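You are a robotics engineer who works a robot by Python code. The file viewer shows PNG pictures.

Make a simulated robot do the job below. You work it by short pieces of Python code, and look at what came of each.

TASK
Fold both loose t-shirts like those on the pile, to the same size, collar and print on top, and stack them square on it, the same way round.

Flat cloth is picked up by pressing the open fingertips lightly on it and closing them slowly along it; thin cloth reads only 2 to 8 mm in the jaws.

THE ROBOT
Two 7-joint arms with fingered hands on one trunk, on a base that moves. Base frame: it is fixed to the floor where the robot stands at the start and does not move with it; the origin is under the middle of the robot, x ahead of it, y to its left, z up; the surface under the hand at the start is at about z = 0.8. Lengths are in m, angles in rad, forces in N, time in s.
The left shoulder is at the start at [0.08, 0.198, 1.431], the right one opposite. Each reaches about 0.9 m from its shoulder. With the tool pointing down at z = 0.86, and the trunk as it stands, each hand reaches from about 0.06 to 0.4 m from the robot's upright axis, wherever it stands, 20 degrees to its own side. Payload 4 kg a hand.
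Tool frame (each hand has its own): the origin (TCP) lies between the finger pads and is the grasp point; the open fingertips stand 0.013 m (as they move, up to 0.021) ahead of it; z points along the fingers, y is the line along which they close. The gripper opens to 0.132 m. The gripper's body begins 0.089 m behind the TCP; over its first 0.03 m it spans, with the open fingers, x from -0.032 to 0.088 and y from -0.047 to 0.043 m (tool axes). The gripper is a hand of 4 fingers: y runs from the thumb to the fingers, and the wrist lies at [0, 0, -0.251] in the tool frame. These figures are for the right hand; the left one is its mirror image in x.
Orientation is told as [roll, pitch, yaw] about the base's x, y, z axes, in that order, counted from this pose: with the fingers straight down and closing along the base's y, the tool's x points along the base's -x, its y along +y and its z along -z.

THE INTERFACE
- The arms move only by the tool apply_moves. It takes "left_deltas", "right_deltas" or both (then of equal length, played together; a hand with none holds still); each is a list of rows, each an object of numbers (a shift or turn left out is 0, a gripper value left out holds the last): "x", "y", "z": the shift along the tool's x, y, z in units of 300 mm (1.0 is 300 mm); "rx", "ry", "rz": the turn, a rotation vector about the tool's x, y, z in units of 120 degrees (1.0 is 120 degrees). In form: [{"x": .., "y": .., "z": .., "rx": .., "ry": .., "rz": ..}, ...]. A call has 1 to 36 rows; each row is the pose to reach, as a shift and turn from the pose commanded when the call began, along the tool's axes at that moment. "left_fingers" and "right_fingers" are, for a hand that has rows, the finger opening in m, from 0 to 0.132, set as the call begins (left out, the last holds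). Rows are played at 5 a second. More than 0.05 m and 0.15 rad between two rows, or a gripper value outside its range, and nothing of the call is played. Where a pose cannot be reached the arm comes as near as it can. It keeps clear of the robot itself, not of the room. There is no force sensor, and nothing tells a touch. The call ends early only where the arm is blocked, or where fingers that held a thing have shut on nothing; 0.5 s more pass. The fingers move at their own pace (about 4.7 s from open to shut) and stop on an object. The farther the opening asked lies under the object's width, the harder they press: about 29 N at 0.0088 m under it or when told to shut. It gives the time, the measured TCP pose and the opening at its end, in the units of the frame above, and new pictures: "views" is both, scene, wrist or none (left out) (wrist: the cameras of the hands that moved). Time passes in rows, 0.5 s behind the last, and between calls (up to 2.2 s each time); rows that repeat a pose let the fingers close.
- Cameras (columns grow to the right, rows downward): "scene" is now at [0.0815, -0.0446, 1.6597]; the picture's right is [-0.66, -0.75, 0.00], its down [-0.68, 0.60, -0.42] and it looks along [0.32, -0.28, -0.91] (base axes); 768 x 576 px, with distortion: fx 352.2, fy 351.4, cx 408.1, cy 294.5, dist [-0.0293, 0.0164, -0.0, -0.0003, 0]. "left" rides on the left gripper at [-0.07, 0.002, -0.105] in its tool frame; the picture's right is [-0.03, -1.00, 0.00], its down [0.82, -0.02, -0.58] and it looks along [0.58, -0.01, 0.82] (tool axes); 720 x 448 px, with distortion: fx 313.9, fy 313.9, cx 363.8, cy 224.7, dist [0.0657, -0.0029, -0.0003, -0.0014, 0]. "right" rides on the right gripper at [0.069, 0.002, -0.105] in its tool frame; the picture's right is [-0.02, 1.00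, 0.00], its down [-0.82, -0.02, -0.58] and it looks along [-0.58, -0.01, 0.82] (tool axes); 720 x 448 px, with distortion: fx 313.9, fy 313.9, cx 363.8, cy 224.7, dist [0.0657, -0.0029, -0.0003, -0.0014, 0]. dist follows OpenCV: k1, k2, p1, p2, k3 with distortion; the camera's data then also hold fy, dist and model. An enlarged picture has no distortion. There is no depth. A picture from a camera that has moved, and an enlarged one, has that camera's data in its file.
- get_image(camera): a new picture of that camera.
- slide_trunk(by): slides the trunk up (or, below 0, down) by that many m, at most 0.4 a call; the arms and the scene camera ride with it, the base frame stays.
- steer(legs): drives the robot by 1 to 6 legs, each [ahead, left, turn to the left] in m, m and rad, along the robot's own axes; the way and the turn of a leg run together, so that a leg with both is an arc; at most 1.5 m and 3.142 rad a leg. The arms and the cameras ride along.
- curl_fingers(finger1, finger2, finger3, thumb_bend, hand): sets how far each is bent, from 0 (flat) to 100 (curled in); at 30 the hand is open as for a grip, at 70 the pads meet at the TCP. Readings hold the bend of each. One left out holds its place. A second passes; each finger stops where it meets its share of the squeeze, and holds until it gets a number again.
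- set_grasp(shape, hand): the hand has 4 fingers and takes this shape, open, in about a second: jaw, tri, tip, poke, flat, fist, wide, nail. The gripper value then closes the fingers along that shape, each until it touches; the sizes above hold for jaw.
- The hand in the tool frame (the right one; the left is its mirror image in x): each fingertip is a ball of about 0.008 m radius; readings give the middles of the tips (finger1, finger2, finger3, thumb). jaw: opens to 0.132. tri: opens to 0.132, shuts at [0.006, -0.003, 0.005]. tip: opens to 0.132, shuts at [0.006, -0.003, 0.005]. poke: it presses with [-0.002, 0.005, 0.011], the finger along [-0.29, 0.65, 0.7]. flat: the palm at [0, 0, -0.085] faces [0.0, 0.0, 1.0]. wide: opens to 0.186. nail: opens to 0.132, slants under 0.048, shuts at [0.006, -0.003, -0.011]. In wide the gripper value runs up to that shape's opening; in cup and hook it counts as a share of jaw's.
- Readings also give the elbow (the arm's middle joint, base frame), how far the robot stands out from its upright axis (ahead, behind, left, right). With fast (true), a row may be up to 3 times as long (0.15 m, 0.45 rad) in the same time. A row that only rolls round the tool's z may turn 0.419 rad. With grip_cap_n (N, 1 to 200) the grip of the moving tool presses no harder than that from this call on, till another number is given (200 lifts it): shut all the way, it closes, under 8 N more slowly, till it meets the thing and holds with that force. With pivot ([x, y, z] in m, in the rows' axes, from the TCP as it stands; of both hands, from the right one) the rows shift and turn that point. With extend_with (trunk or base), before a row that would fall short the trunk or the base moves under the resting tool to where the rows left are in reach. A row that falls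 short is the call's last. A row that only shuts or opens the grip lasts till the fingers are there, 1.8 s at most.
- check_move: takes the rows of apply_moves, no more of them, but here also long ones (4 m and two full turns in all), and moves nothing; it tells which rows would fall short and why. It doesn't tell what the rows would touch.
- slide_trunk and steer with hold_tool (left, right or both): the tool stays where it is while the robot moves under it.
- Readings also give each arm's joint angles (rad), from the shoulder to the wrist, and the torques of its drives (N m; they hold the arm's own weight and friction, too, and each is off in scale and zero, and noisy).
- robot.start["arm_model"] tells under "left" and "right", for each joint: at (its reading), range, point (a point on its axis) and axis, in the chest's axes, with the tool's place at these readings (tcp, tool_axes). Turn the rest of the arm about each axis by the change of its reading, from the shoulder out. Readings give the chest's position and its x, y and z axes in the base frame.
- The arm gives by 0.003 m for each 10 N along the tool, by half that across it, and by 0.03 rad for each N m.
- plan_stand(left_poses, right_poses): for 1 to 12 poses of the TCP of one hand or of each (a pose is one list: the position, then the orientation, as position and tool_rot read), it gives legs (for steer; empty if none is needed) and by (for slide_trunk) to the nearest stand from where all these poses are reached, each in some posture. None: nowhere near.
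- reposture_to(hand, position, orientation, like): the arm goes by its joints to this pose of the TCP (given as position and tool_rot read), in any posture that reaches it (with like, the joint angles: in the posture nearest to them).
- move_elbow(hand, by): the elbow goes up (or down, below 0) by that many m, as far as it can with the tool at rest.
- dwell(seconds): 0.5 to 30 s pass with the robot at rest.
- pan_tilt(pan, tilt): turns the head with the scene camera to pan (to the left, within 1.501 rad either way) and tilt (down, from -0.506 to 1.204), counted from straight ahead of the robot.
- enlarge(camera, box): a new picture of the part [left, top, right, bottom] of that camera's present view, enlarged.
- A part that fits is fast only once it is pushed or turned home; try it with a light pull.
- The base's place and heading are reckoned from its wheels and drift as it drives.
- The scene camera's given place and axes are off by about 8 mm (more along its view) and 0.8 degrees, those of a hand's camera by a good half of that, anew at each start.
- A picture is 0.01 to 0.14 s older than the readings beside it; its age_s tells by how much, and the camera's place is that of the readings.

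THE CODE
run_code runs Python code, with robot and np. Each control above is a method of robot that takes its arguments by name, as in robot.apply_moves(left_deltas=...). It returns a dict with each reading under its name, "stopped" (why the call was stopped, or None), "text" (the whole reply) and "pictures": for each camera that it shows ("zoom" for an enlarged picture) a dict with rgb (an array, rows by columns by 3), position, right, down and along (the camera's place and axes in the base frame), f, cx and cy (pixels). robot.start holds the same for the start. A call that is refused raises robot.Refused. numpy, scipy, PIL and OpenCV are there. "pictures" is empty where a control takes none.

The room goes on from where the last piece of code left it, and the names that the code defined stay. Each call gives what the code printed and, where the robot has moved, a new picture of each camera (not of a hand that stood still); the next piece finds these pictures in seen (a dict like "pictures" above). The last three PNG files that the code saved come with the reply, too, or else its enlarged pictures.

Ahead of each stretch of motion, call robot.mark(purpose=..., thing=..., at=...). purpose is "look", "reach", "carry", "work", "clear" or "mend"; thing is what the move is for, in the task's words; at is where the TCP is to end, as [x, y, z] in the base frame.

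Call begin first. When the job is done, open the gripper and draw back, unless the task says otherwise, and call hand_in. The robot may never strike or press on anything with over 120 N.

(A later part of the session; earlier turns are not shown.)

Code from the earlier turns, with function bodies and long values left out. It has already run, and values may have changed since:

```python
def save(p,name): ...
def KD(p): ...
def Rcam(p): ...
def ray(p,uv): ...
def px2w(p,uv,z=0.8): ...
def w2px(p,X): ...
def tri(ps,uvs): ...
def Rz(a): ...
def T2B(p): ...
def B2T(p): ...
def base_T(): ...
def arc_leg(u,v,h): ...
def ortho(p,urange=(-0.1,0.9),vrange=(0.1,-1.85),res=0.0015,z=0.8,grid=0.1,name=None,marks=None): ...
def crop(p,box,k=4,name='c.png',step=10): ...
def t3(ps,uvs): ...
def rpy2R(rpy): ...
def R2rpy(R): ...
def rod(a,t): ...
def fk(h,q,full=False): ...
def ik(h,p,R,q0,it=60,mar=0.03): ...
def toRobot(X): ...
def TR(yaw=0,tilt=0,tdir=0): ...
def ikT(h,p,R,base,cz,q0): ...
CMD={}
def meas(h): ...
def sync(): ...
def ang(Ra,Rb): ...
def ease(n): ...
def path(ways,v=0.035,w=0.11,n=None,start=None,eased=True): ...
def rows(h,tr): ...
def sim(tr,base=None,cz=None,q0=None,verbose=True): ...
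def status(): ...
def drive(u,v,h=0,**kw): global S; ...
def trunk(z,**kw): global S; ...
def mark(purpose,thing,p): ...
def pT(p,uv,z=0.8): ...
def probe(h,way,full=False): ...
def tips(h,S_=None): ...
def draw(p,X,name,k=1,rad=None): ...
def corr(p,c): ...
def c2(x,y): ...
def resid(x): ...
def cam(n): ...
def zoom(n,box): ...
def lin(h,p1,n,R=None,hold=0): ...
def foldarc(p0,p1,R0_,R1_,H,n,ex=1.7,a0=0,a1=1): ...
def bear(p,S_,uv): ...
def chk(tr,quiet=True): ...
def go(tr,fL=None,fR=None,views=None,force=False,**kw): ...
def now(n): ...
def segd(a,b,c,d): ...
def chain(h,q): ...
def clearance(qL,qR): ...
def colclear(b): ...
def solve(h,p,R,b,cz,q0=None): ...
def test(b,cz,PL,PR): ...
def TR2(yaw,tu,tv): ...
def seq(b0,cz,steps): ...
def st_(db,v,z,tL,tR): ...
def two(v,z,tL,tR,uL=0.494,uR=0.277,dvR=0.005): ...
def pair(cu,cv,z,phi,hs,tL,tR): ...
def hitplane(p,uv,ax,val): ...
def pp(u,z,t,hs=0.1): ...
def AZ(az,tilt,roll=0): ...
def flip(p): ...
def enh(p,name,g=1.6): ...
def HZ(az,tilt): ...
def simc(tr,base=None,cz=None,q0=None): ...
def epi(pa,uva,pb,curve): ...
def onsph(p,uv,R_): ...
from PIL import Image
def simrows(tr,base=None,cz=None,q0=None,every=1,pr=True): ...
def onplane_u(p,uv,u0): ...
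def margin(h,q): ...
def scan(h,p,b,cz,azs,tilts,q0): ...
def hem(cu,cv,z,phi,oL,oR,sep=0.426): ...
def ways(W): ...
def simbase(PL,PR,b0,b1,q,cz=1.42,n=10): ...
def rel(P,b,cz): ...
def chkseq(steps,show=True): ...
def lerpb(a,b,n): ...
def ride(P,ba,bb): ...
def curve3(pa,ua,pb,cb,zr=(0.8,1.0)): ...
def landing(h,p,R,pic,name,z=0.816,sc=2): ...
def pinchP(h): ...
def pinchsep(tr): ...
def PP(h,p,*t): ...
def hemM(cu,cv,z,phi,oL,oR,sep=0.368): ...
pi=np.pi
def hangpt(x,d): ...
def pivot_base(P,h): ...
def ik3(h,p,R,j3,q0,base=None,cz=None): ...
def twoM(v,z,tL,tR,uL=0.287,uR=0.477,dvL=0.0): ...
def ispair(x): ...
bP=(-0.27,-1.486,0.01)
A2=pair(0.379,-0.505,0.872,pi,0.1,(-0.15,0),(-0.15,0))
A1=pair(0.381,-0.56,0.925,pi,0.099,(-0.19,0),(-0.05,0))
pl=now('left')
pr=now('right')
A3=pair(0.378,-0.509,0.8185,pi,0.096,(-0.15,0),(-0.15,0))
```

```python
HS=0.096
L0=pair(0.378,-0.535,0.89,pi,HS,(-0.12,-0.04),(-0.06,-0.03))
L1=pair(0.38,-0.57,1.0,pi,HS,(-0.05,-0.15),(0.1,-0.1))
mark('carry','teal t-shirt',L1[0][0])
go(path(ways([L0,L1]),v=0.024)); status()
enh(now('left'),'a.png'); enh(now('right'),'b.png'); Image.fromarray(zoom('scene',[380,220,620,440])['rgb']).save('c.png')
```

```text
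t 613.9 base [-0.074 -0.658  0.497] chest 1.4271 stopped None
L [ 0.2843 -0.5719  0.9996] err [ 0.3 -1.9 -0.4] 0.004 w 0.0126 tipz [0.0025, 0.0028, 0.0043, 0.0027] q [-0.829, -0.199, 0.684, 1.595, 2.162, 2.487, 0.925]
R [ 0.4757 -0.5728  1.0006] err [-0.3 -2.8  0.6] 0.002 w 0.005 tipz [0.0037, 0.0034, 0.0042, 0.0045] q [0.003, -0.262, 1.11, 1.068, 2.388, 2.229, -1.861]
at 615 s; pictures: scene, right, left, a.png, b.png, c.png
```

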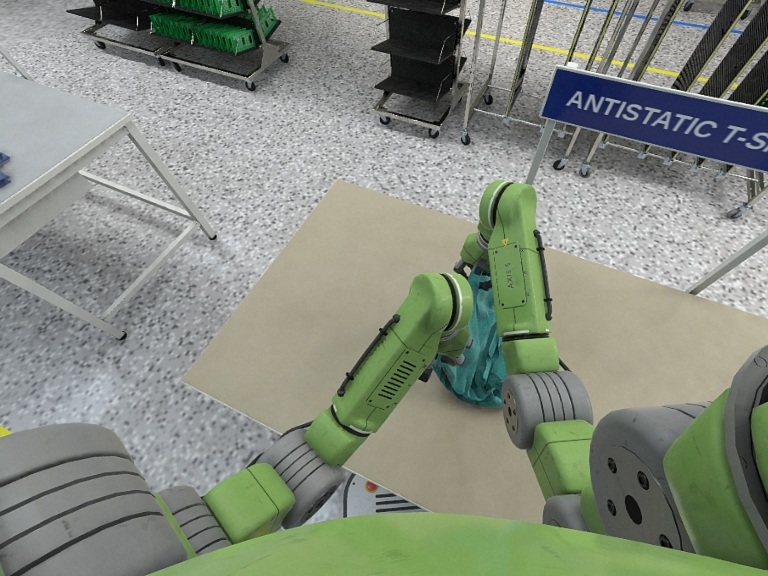

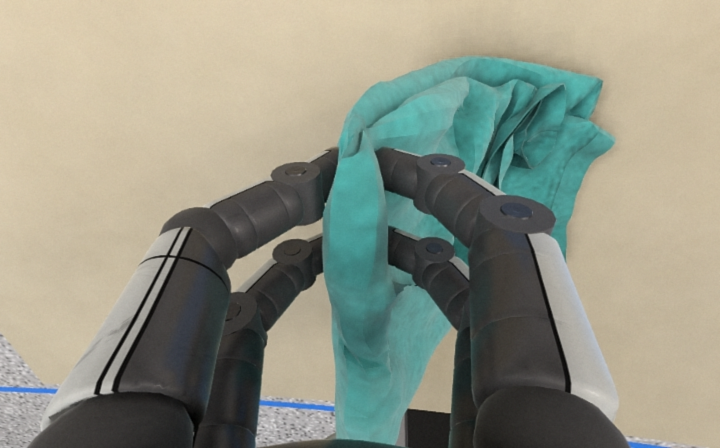

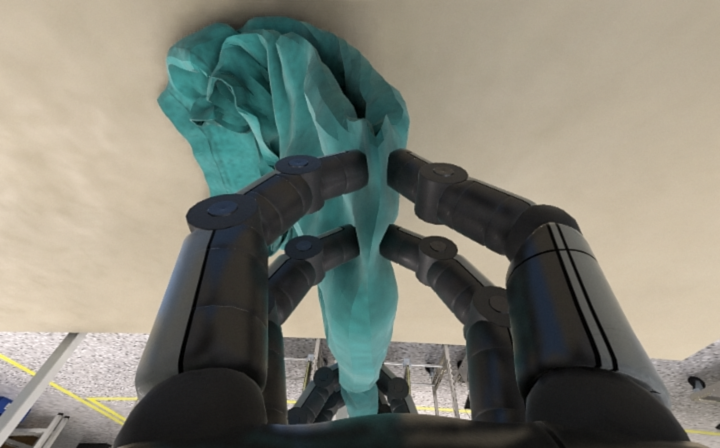

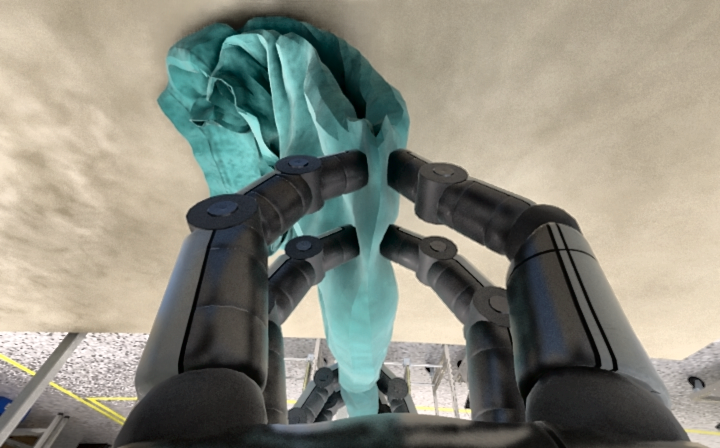

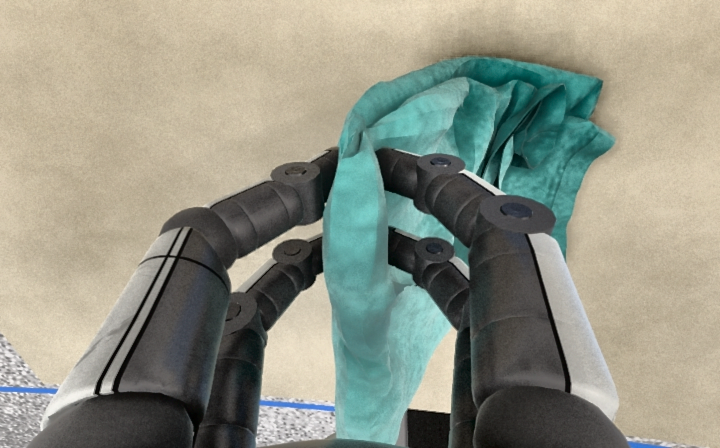

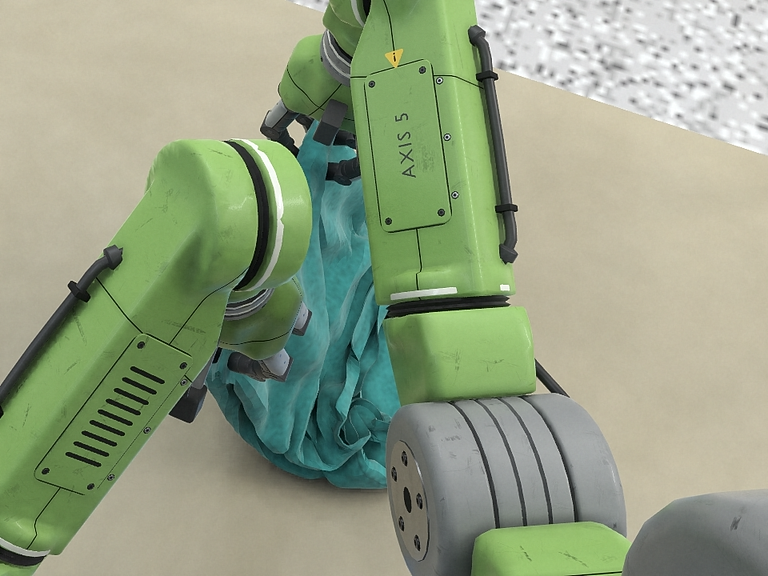

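```python
bb=tuple(base_T())
L2=pair(0.385,-0.58,1.12,pi-0.08,HS,(0.08,-0.38),(0.28,-0.27))
L3=pair(0.39,-0.55,1.21,pi-0.38,HS,(0.33,-0.48),(0.48,-0.36))
L4=pair(0.39,-0.485,1.248,pi-0.75,HS,(0.56,-0.28),(0.63,-0.18))
L5=pair(0.385,-0.408,1.25,pi/2+bb[2],HS,(0.68,0),(0.68,0))
tr=path(ways([L2,L3,L4,L5]),v=0.026,w=0.075); simc(tr); print(chk(tr))
mark('carry','teal t-shirt',L5[0][0])
go(tr); status()
enh(now('left'),'a.png'); enh(now('right'),'b.png'); enh(zoom('scene',[250,150,600,450]),'c.png')
```

```text
n 20 err L 0.000 R 0.000 dq 0.13 0.10 clear 0.019 maxsep 0.193 [-0.34 -0.46  1.52  1.43  2.07  2.31 -0.63] [-0.34 -0.31  1.31  1.58  1.96  2.47 -0.77]
True
t 619.9 base [-0.074 -0.658  0.497] chest 1.4274 stopped None
L [ 0.3392 -0.3261  1.2502] err [-0.1 -2.6  0.2] 0.006 w 0.012 tipz [0.0015, 0.003, 0.004, 0.0024] q [-0.365, -0.454, 1.485, 1.48, 2.016, 2.365, -0.66]
R [ 0.4298 -0.4951  1.2506] err [-0.9 -2.7  0.6] 0.002 w 0.0048 tipz [0.0037, 0.0027, 0.004, 0.0053] q [-0.339, -0.358, 1.342, 1.597, 1.951, 2.478, -0.782]
at 621 s; pictures: scene, right, left, a.png, b.png, c.png
```

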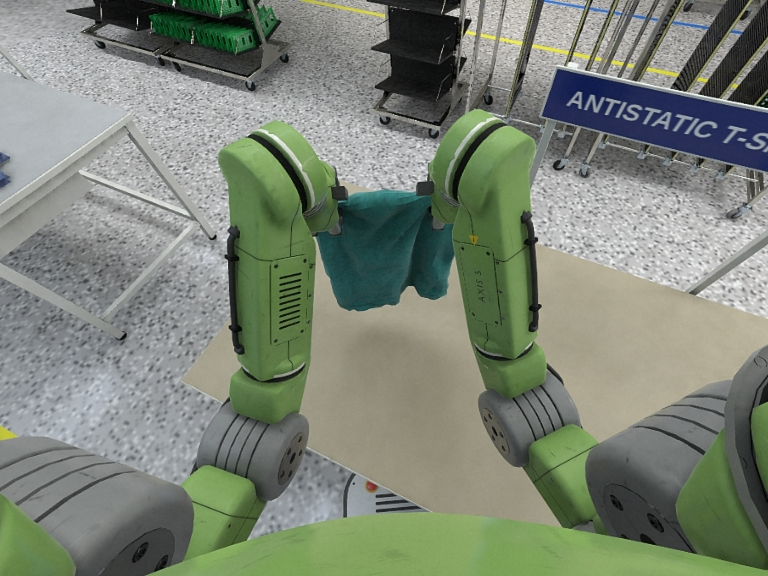

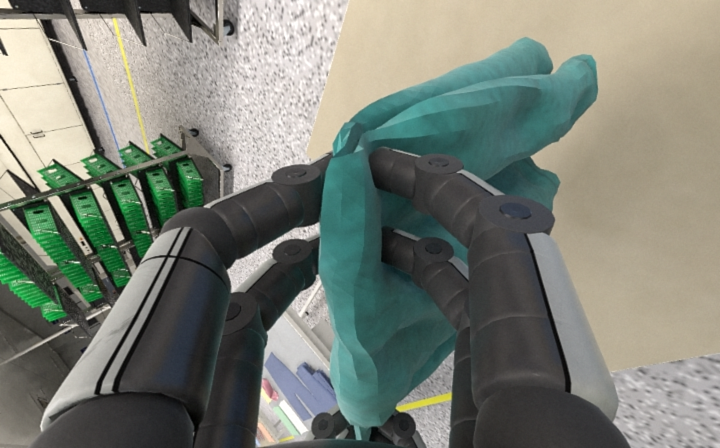

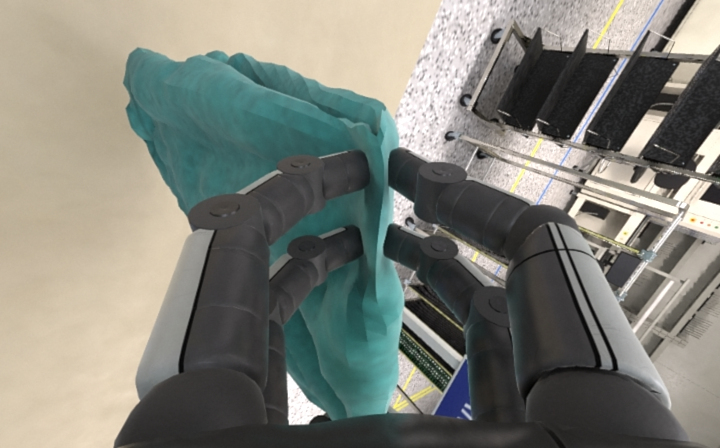

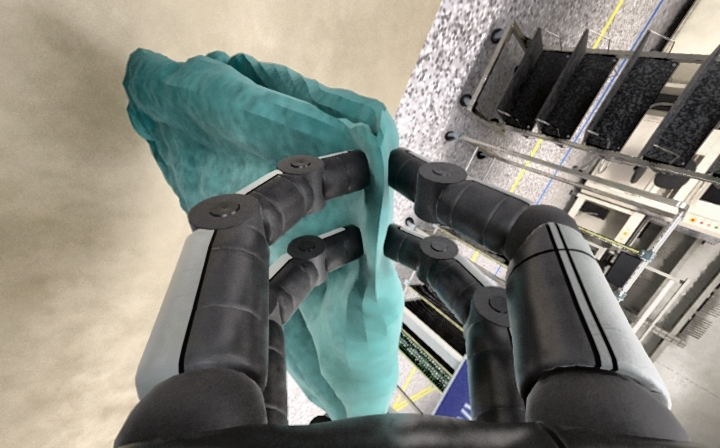

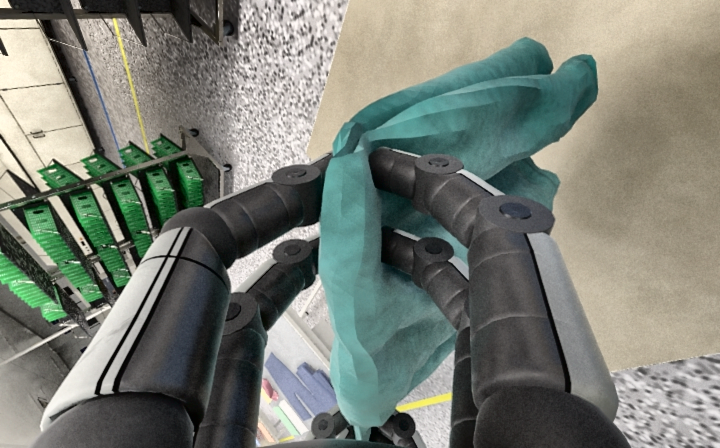

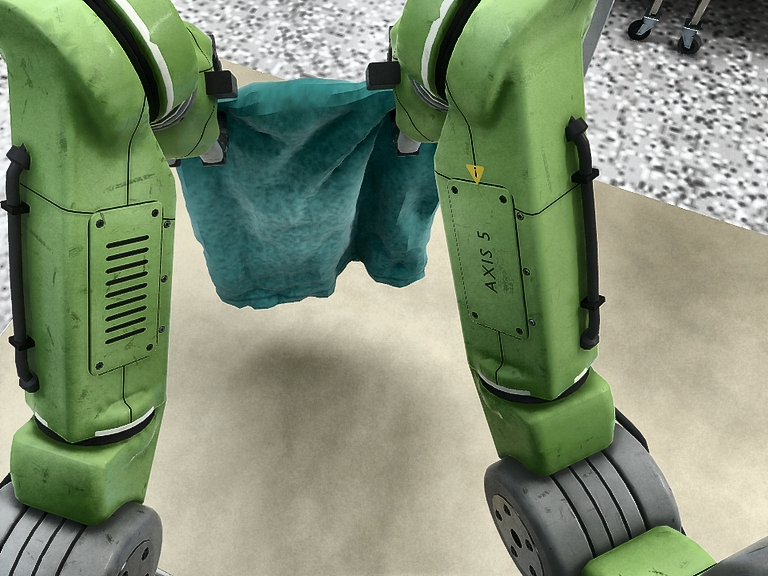

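```python
bb=tuple(base_T())
F0=tuple(ride(CMD[h],bb,bP) for h in 'LR')
mark('carry','teal t-shirt',F0[0][0])
drive(*bP); status()
enh(now('left'),'a.png'); enh(now('right'),'b.png'); enh(zoom('scene',[230,130,580,450]),'c.png')
```

```text
t 625.6 base [-0.258 -1.488  0.024] chest 1.4274 stopped None
L [ 0.2538 -1.3846  1.251 ] err [0. 0. 0.] 0.000 w 0.0118 tipz [0.0015, 0.003, 0.004, 0.0024] q [-0.365, -0.454, 1.487, 1.48, 2.018, 2.365, -0.665]
R [ 0.2579 -1.5757  1.2508] err [0. 0. 0.] 0.000 w 0.0048 tipz [0.0037, 0.0027, 0.004, 0.0053] q [-0.339, -0.358, 1.34, 1.599, 1.951, 2.478, -0.78]
at 627 s; pictures: scene, right, left, a.png, b.png, c.png
```

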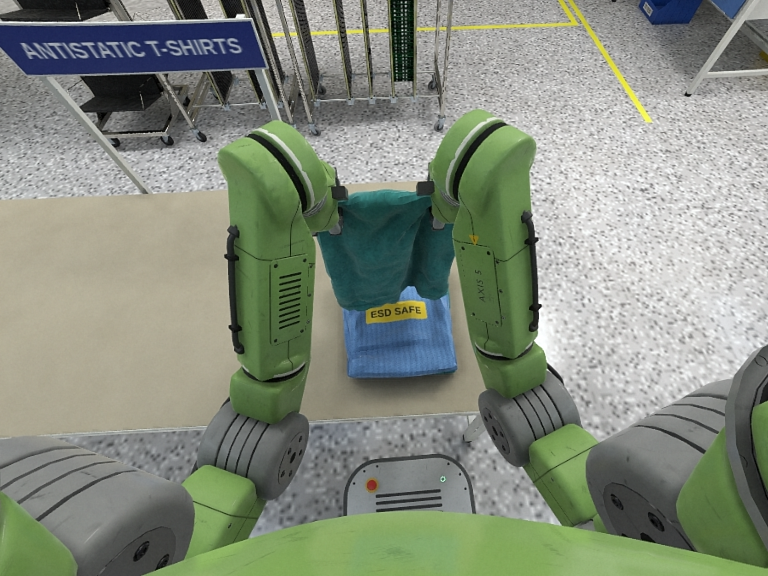

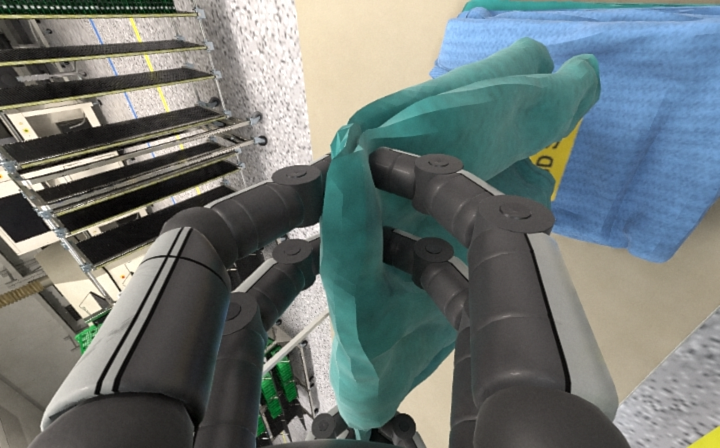

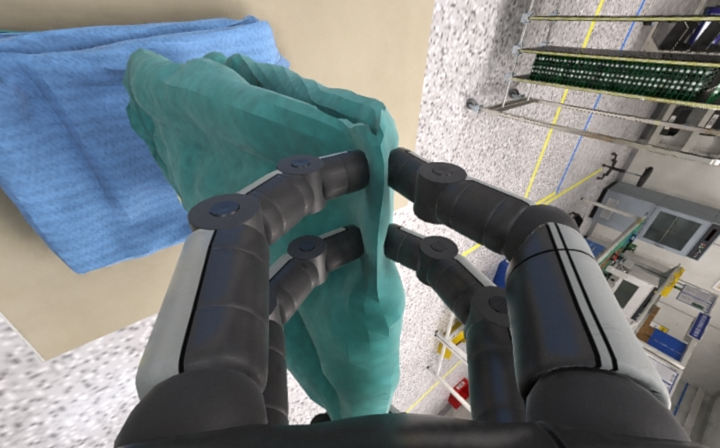

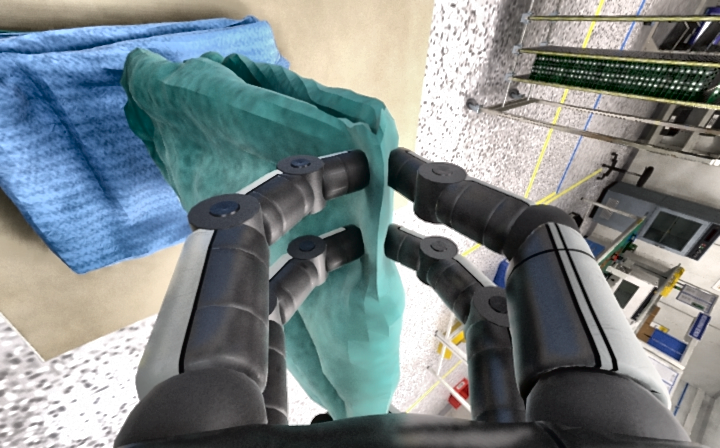

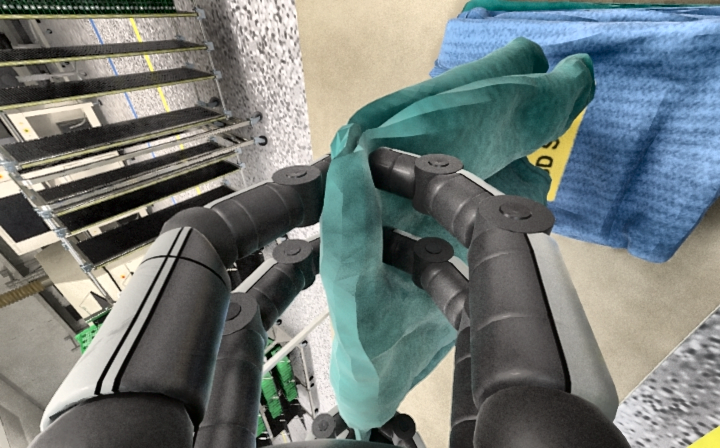

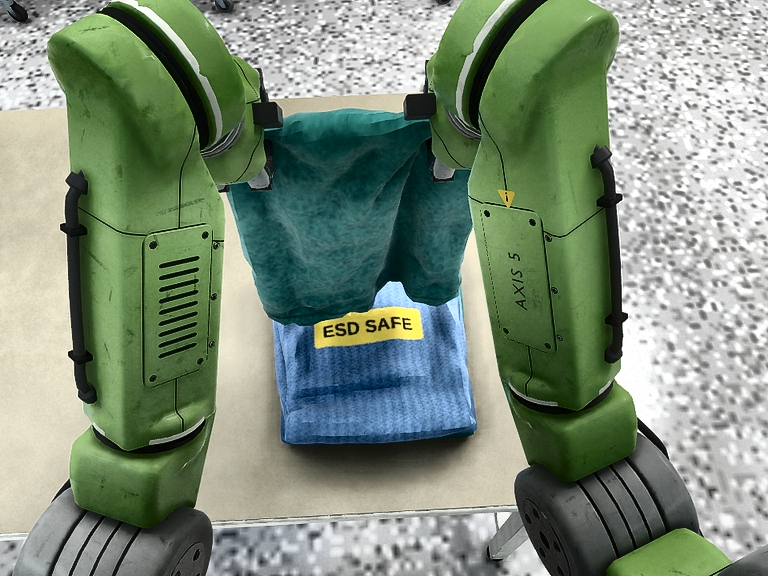

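```python
zs=zoom('scene',[320,270,480,400]); pl=now('left'); pr=now('right'); ps=now('scene')
Image.fromarray(zs['rgb']).save('a.png')
a=ortho(ps,(-0.05,0.55),(-1.25,-1.85),0.001,0.855,0.05); b=ortho(pl,(-0.05,0.55),(-1.25,-1.85),0.001,0.855,0.05); c=ortho(pr,(-0.05,0.55),(-1.25,-1.85),0.001,0.855,0.05)
Image.fromarray(np.hstack([a,b,c])).save('b.png')
print('table near edge',[np.ravel(pT(ps,uv,0.8)).round(3) for uv in [(0,437),(190,426),(320,420),(470,411)]])
print('L table corner',np.ravel(pT(pl,(46,360),0.8)).round(3))
```

```text
table near edge [array([ 0.011, -0.549,  0.8  ]), array([ 0.009, -0.984,  0.8  ]), array([ 0.007, -1.291,  0.8  ]), array([ 0.008, -1.647,  0.8  ])]
L table corner [ 0.004 -1.789  0.8  ]
at 627 s; pictures: a.png, b.png
```

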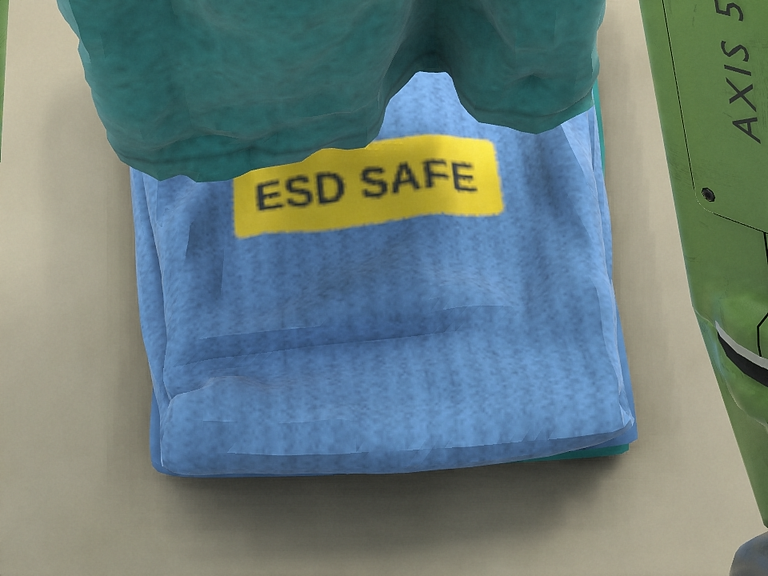

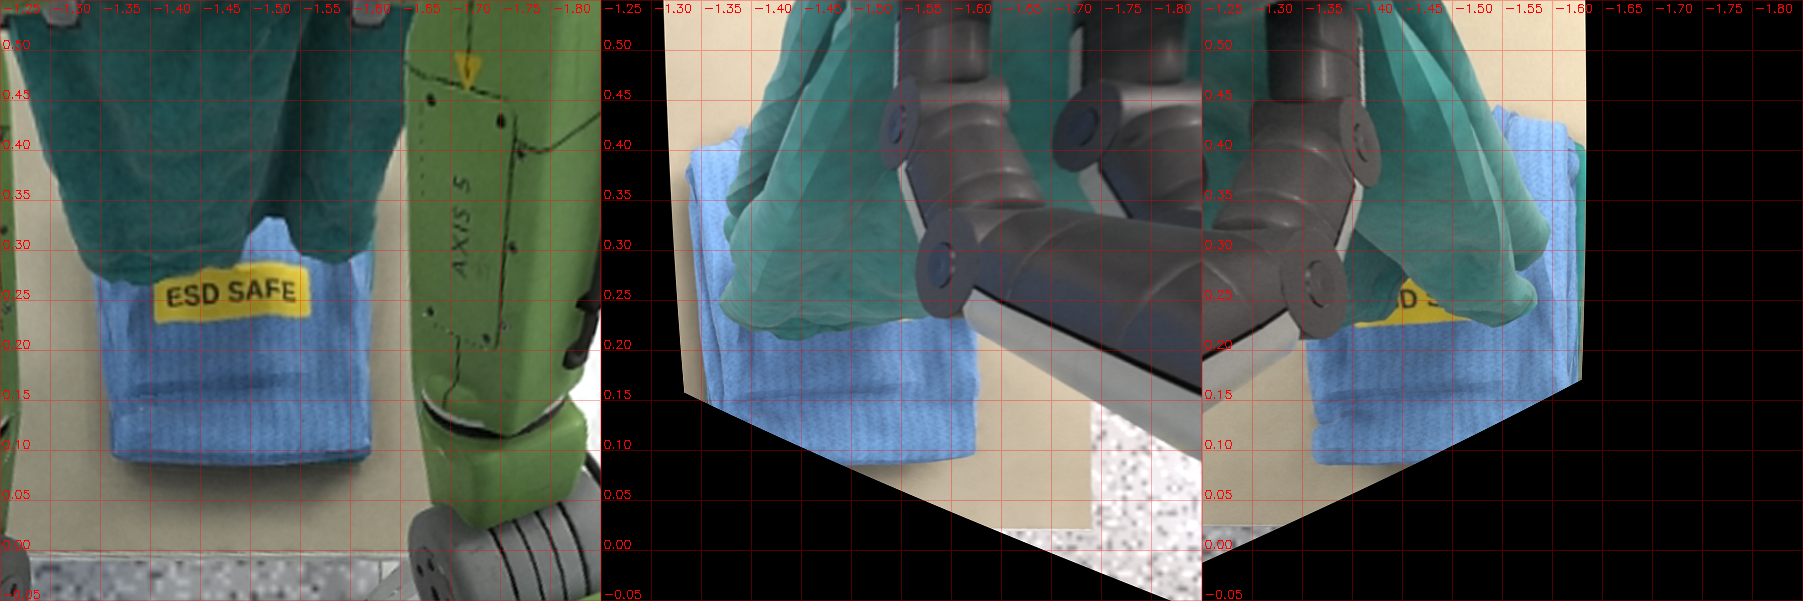

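```python
def rayT(p,uv):
    a=np.ravel(pT(p,uv,0.8)); b=np.ravel(pT(p,uv,1.0)); return a,(b-a)/0.2
def atu(p,uv,u):
    a,d=rayT(p,uv); return a+d*(u-a[0])/d[0]
for uv in [(316,235),(326,272),(340,305),(365,309),(398,303),(425,298),(446,295),(452,262)]:
    print(uv,[atu(ps,uv,u).round(3) for u in (0.23,0.26)])
print('pile corners',[np.ravel(pT(zs,uv,z)).round(3) for uv,z in [((628,450),0.81),((628,450),0.825),((637,438),0.835),((152,462),0.835),((165,472),0.85),((632,420),0.855)]])
# hand-camera view of the lower corners
print('R lower corner',t3([pr,ps],[(590,58),(446,295)]))
print('L lower corner',t3([pl,ps],[(133,52),(340,305)]))
for uv in [(530,40),(590,58),(557,180)]: print('R',uv,[np.ravel(pT(pr,uv,z)).round(3) for z in (0.93,0.97)])
for uv in [(133,52),(215,53),(243,56),(128,115)]: print('L',uv,[np.ravel(pT(pl,uv,z)).round(3) for z in (0.93,0.97)])
enh(zoom('left',[90,10,420,220]),'a.png'); enh(zoom('right',[310,10,640,220]),'b.png'); enh(zoom('scene',[300,170,470,320]),'c.png')
```

```text
(316, 235) [array([ 0.23 , -1.36 ,  1.205]), array([ 0.26, -1.35,  1.17])]
(326, 272) [array([ 0.23 , -1.354,  1.093]), array([ 0.26 , -1.342,  1.049])]
(340, 305) [array([ 0.23 , -1.357,  0.955]), array([ 0.26 , -1.346,  0.9  ])]
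(365, 309) [array([ 0.23 , -1.411,  0.929]), array([ 0.26 , -1.404,  0.872])]
(398, 303) [array([ 0.23 , -1.489,  0.951]), array([ 0.26 , -1.489,  0.895])]
(425, 298) [array([ 0.23 , -1.551,  0.968]), array([ 0.26 , -1.556,  0.914])]
(446, 295) [array([ 0.23 , -1.598,  0.977]), array([ 0.26 , -1.606,  0.923])]
(452, 262) [array([ 0.23 , -1.599,  1.106]), array([ 0.26 , -1.607,  1.063])]
pile corners [array([ 0.103, -1.622,  0.81 ]), array([ 0.098, -1.62 ,  0.825]), array([ 0.102, -1.624,  0.835]), array([ 0.104, -1.359,  0.835]), array([ 0.093, -1.368,  0.85 ]), array([ 0.106, -1.62 ,  0.855])]
R lower corner (array([ 0.2314, -1.5981,  0.975 ]), [[0.8, -0.7], [-0.2, -0.1]])
L lower corner (array([ 0.2254, -1.3585,  0.964 ]), [[-0.1, -0.1], [0.0, -0.0]])
R (530, 40) [array([ 0.294, -1.603,  0.93 ]), array([ 0.284, -1.608,  0.97 ])]
R (590, 58) [array([ 0.237, -1.591,  0.93 ]), array([ 0.232, -1.597,  0.97 ])]
R (557, 180) [array([ 0.222, -1.468,  0.93 ]), array([ 0.219, -1.486,  0.97 ])]
L (133, 52) [array([ 0.23 , -1.363,  0.93 ]), array([ 0.225, -1.358,  0.97 ])]
L (215, 53) [array([ 0.301, -1.365,  0.93 ]), array([ 0.289, -1.36 ,  0.97 ])]
L (243, 56) [array([ 0.33 , -1.368,  0.93 ]), array([ 0.316, -1.363,  0.97 ])]
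L (128, 115) [array([ 0.207, -1.416,  0.93 ]), array([ 0.204, -1.406,  0.97 ])]
at 627 s; pictures: a.png, b.png, c.png
```

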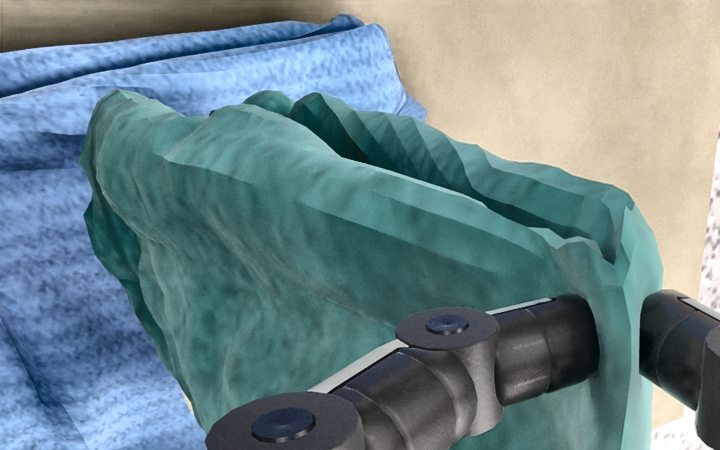

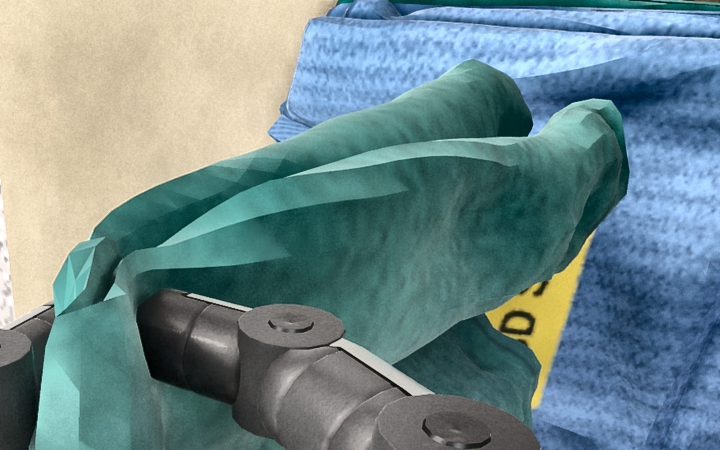

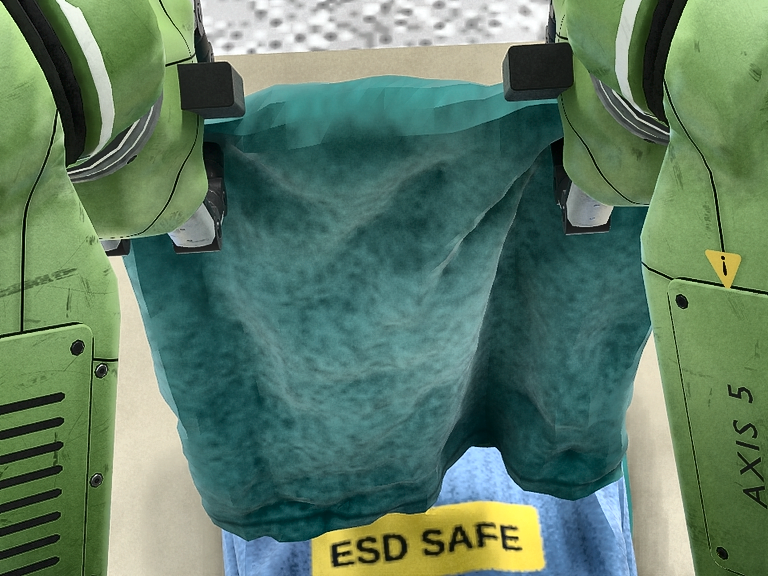

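```python
zl=zoom('left',[0,150,240,300]); zr=zoom('right',[480,140,720,290]); zs=zoom('scene',[330,290,470,395])
enh(zl,'a.png'); enh(zr,'b.png'); enh(zs,'c.png')
```

```text
at 627 s; pictures: a.png, b.png, c.png
```

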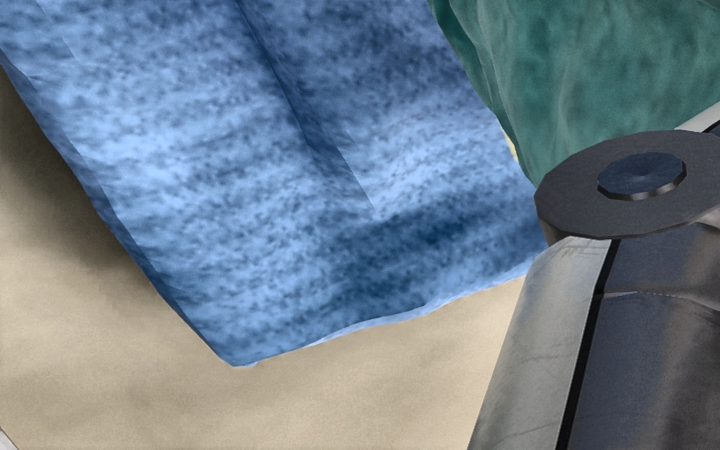

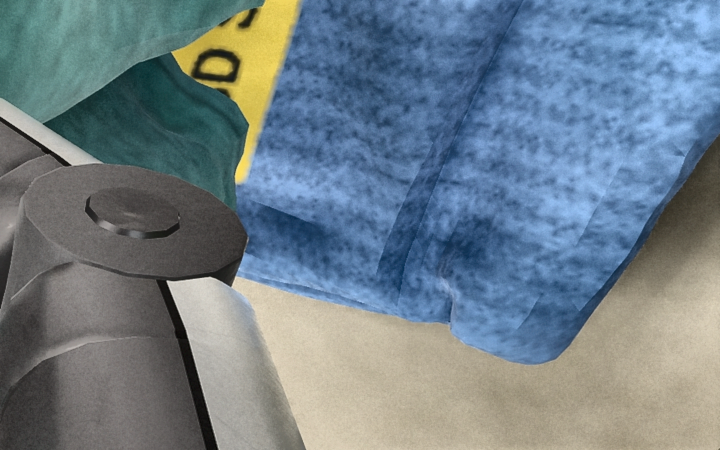

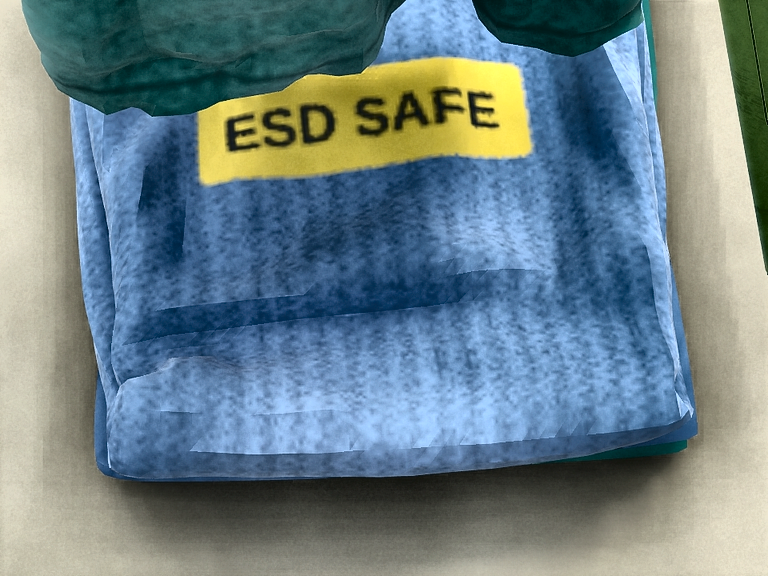

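```python
print('near right corner',t3([zl,zs],[(238,365),(691,415)]))
print('notch left',t3([zr,zs],[(451,322),(118,383)]))
print('near left corner',t3([zr,zs],[(545,362),(110,465)]))
print('print corner',t3([zr,zs],[(248,183),(201,185)]))
print('ridge end',t3([zl,zs],[(372,218),(552,272)]))
```

```text
near right corner (array([ 0.1   , -1.6176,  0.8647]), [[2.2, 0.8], [-1.3, 1.7]])
notch left (array([ 0.1266, -1.3736,  0.8679]), [[-4.7, 1.9], [3.2, 3.1]])
near left corner (array([ 0.0912, -1.3706,  0.8677]), [[-3.2, 1.3], [2.1, 2.0]])
print corner (array([ 0.2205, -1.4081,  0.8656]), [[-2.1, 1.0], [1.4, 1.7]])
ridge end (array([ 0.1678, -1.5637,  0.8685]), [[1.2, 0.6], [-0.7, 1.0]])
at 627 s; pictures: none, as the robot has not moved
```

```python
PH=pi/2+0.015
def LP(u,z,t): return pair(u,-1.494+0.015*(u-0.12),z,PH,HS,(t,0),(t,0))
LAY=[LP(*x) for x in [(0.36,1.245,0.68),(0.44,1.215,0.66),(0.452,1.178,0.63),(0.432,1.148,0.6),(0.362,1.105,0.6),(0.275,1.042,0.6),(0.195,0.972,0.65),(0.142,0.918,0.7),(0.128,0.903,0.72)]]
print(chk(path(ways(LAY),v=0.03)))
mark('carry','teal t-shirt',LAY[2][0][0])
go(path(ways(LAY[:3]),v=0.02)); status()
enh(now('left'),'a.png'); enh(now('right'),'b.png'); enh(zoom('scene',[280,130,500,400]),'c.png')
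```

```text
True
t 630.2 base [-0.258 -1.488  0.024] chest 1.4273 stopped None
L [ 0.4508 -1.3924  1.1775] err [ 0.3  0.7 -0.5] 0.003 w 0.0118 tipz [0.0015, 0.003, 0.004, 0.0024] q [-0.241, 0.318, 0.897, 0.944, 2.409, 1.871, -0.403]
R [ 0.4538 -1.5847  1.1774] err [ 0.4  0.3 -0.6] 0.005 w 0.0048 tipz [0.0037, 0.0027, 0.0044, 0.0053] q [-0.175, 0.34, 0.763, 1.119, 2.4, 1.944, -0.49]
at 631 s; pictures: scene, right, left, a.png, b.png, c.png
```

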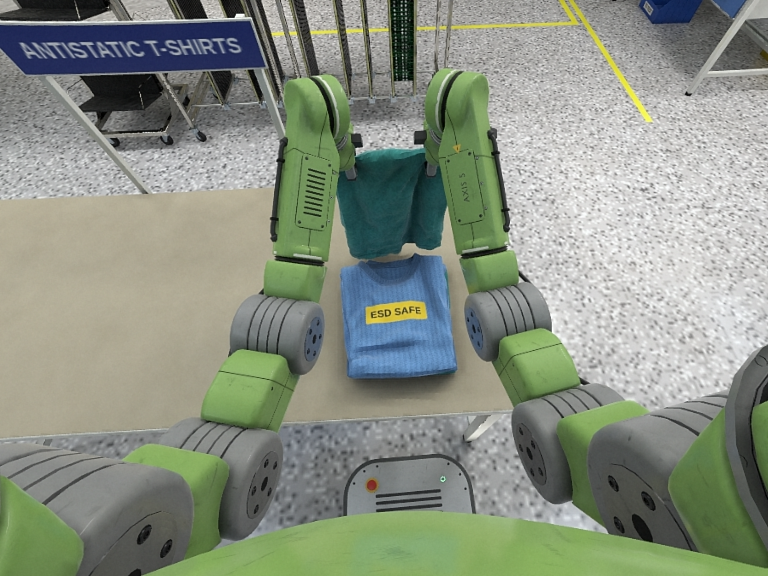

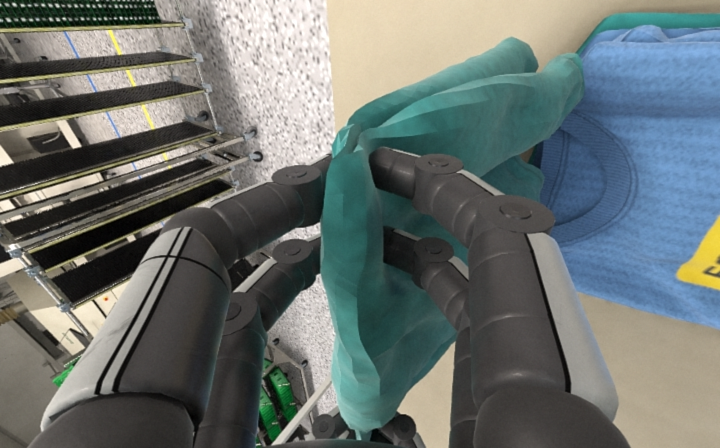

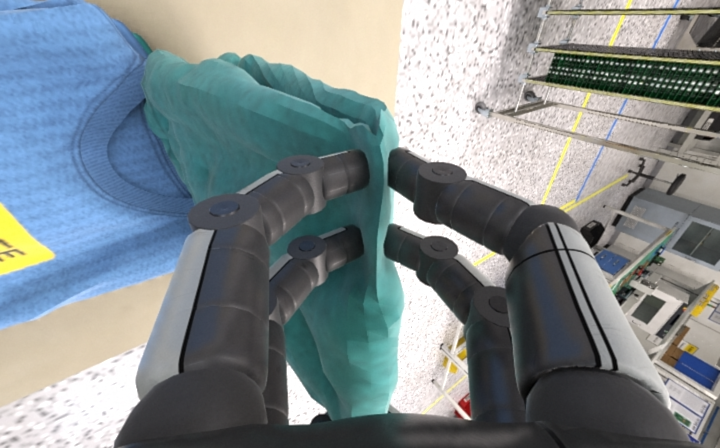

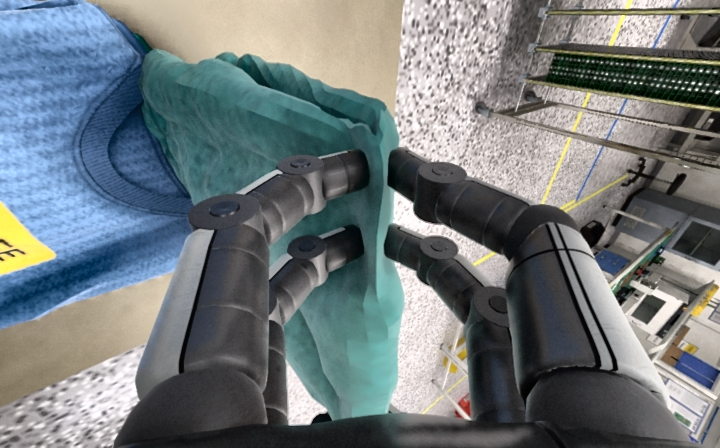

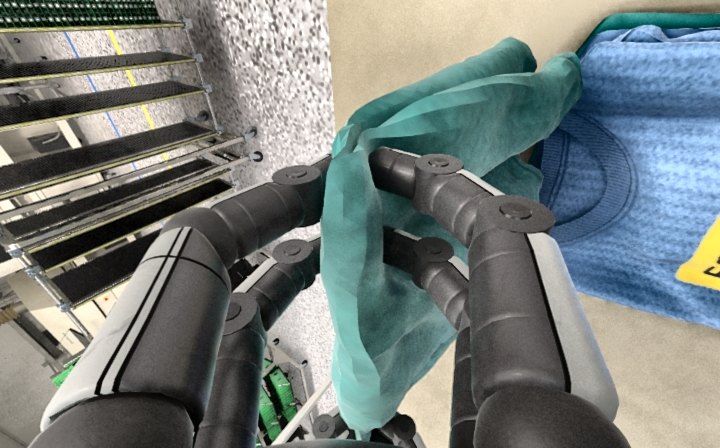

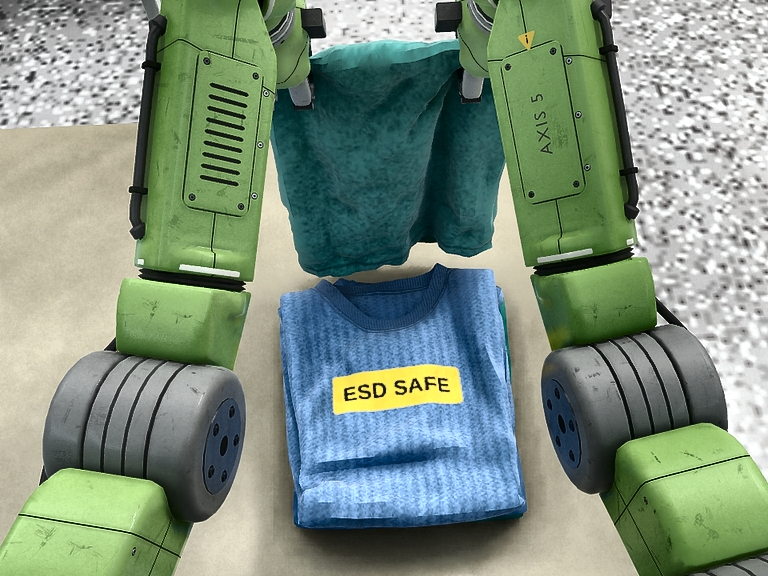

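```python
zs=zoom('scene',[325,225,470,390]); pl=now('left'); pr=now('right'); ps=now('scene')
Image.fromarray(zs['rgb']).save('a.png')
a=ortho(zs,(0.03,0.53),(-1.28,-1.72),0.0007,0.865,0.05); b=ortho(pl,(0.03,0.53),(-1.28,-1.72),0.0007,0.865,0.05); c=ortho(pr,(0.03,0.53),(-1.28,-1.72),0.0007,0.865,0.05)
Image.fromarray(np.hstack([a,b,c])).save('b.png')
print('L hem corner',t3([pl,ps],[(152,54),(351,254)]))
print('R hem corner',t3([pr,ps],[(578,56),(441,246)]))
print('pile right edge (R cam)',[np.ravel(pT(pr,uv,0.835)).round(3) for uv in [(607,15),(715,13),(580,50)]])
```

```text
L hem corner (array([ 0.4213, -1.3688,  0.8921]), [[-1.0, -1.2], [0.3, -0.2]])
R hem corner (array([ 0.4214, -1.6107,  0.908 ]), [[1.0, -1.1], [-0.3, -0.1]])
pile right edge (R cam) [array([ 0.419, -1.633,  0.835]), array([ 0.348, -1.633,  0.835]), array([ 0.429, -1.605,  0.835])]
at 632 s; pictures: a.png, b.png
```

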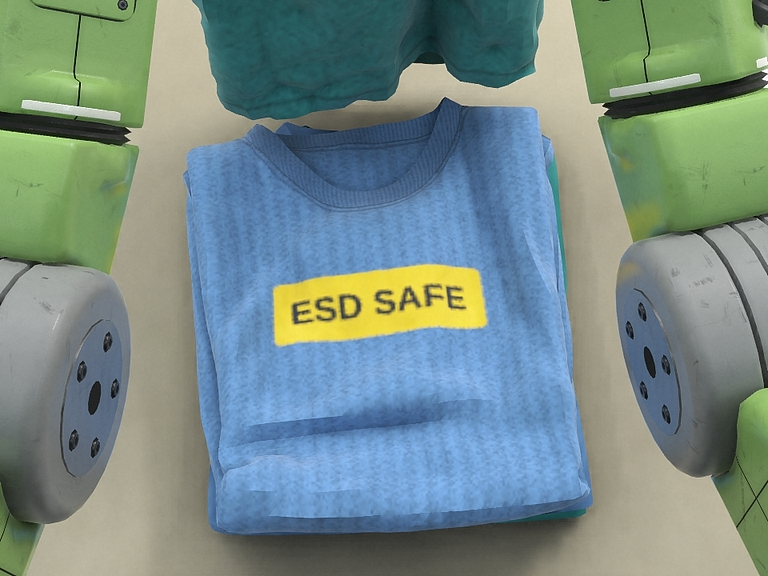

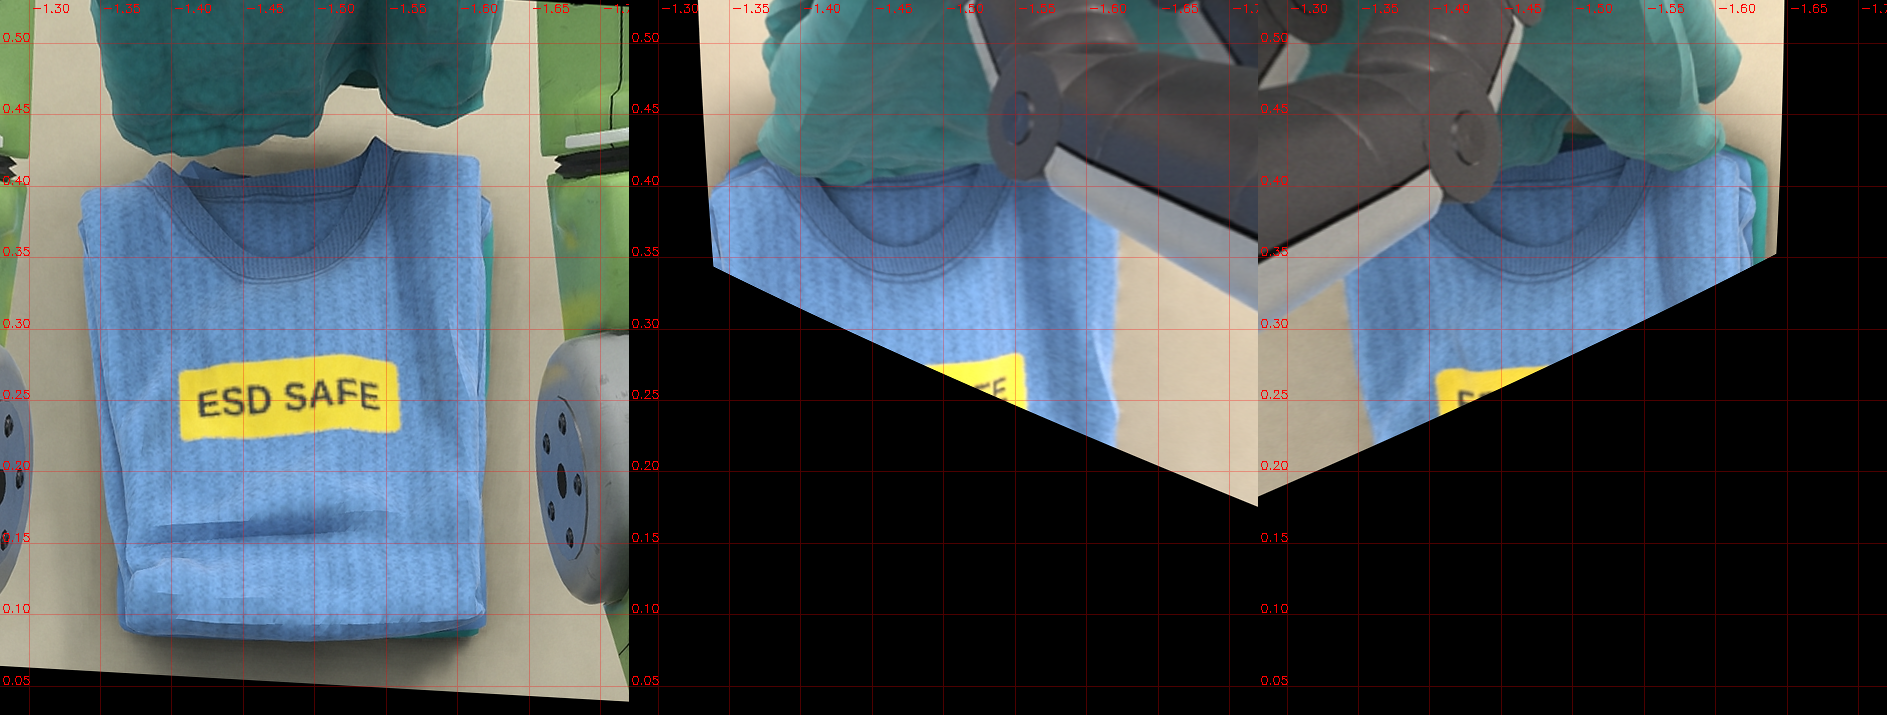

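```python
LAY2=[LP(*x) for x in [(0.43,1.153,0.6),(0.362,1.107,0.6),(0.275,1.043,0.6),(0.195,0.973,0.65),(0.148,0.925,0.7)]]
mark('carry','teal t-shirt',LAY[-1][0][0])
go(path(ways(LAY2),v=0.02)); status()
zs=zoom('scene',[310,215,490,400]); Image.fromarray(zs['rgb']).save('a.png')
ortho(zs,(0.03,0.53),(-1.28,-1.72),0.0007,0.89,0.05,'b.png');
```

```text
t 637.2 base [-0.258 -1.488  0.024] chest 1.4274 stopped None
L [ 0.1475 -1.3972  0.9246] err [ 0.9  0.4 -0.4] 0.003 w 0.0116 tipz [0.0015, 0.003, 0.004, 0.0024] q [-0.602, -0.747, 0.606, 1.778, 2.368, 1.258, 0.339]
R [ 0.15   -1.5896  0.9248] err [ 0.5 -0.  -0.2] 0.004 w 0.0048 tipz [0.0037, 0.0027, 0.0044, 0.0053] q [-0.482, -0.702, 0.429, 1.927, 2.445, 1.229, 0.23]
at 638 s; pictures: scene, right, left, a.png, b.png
```

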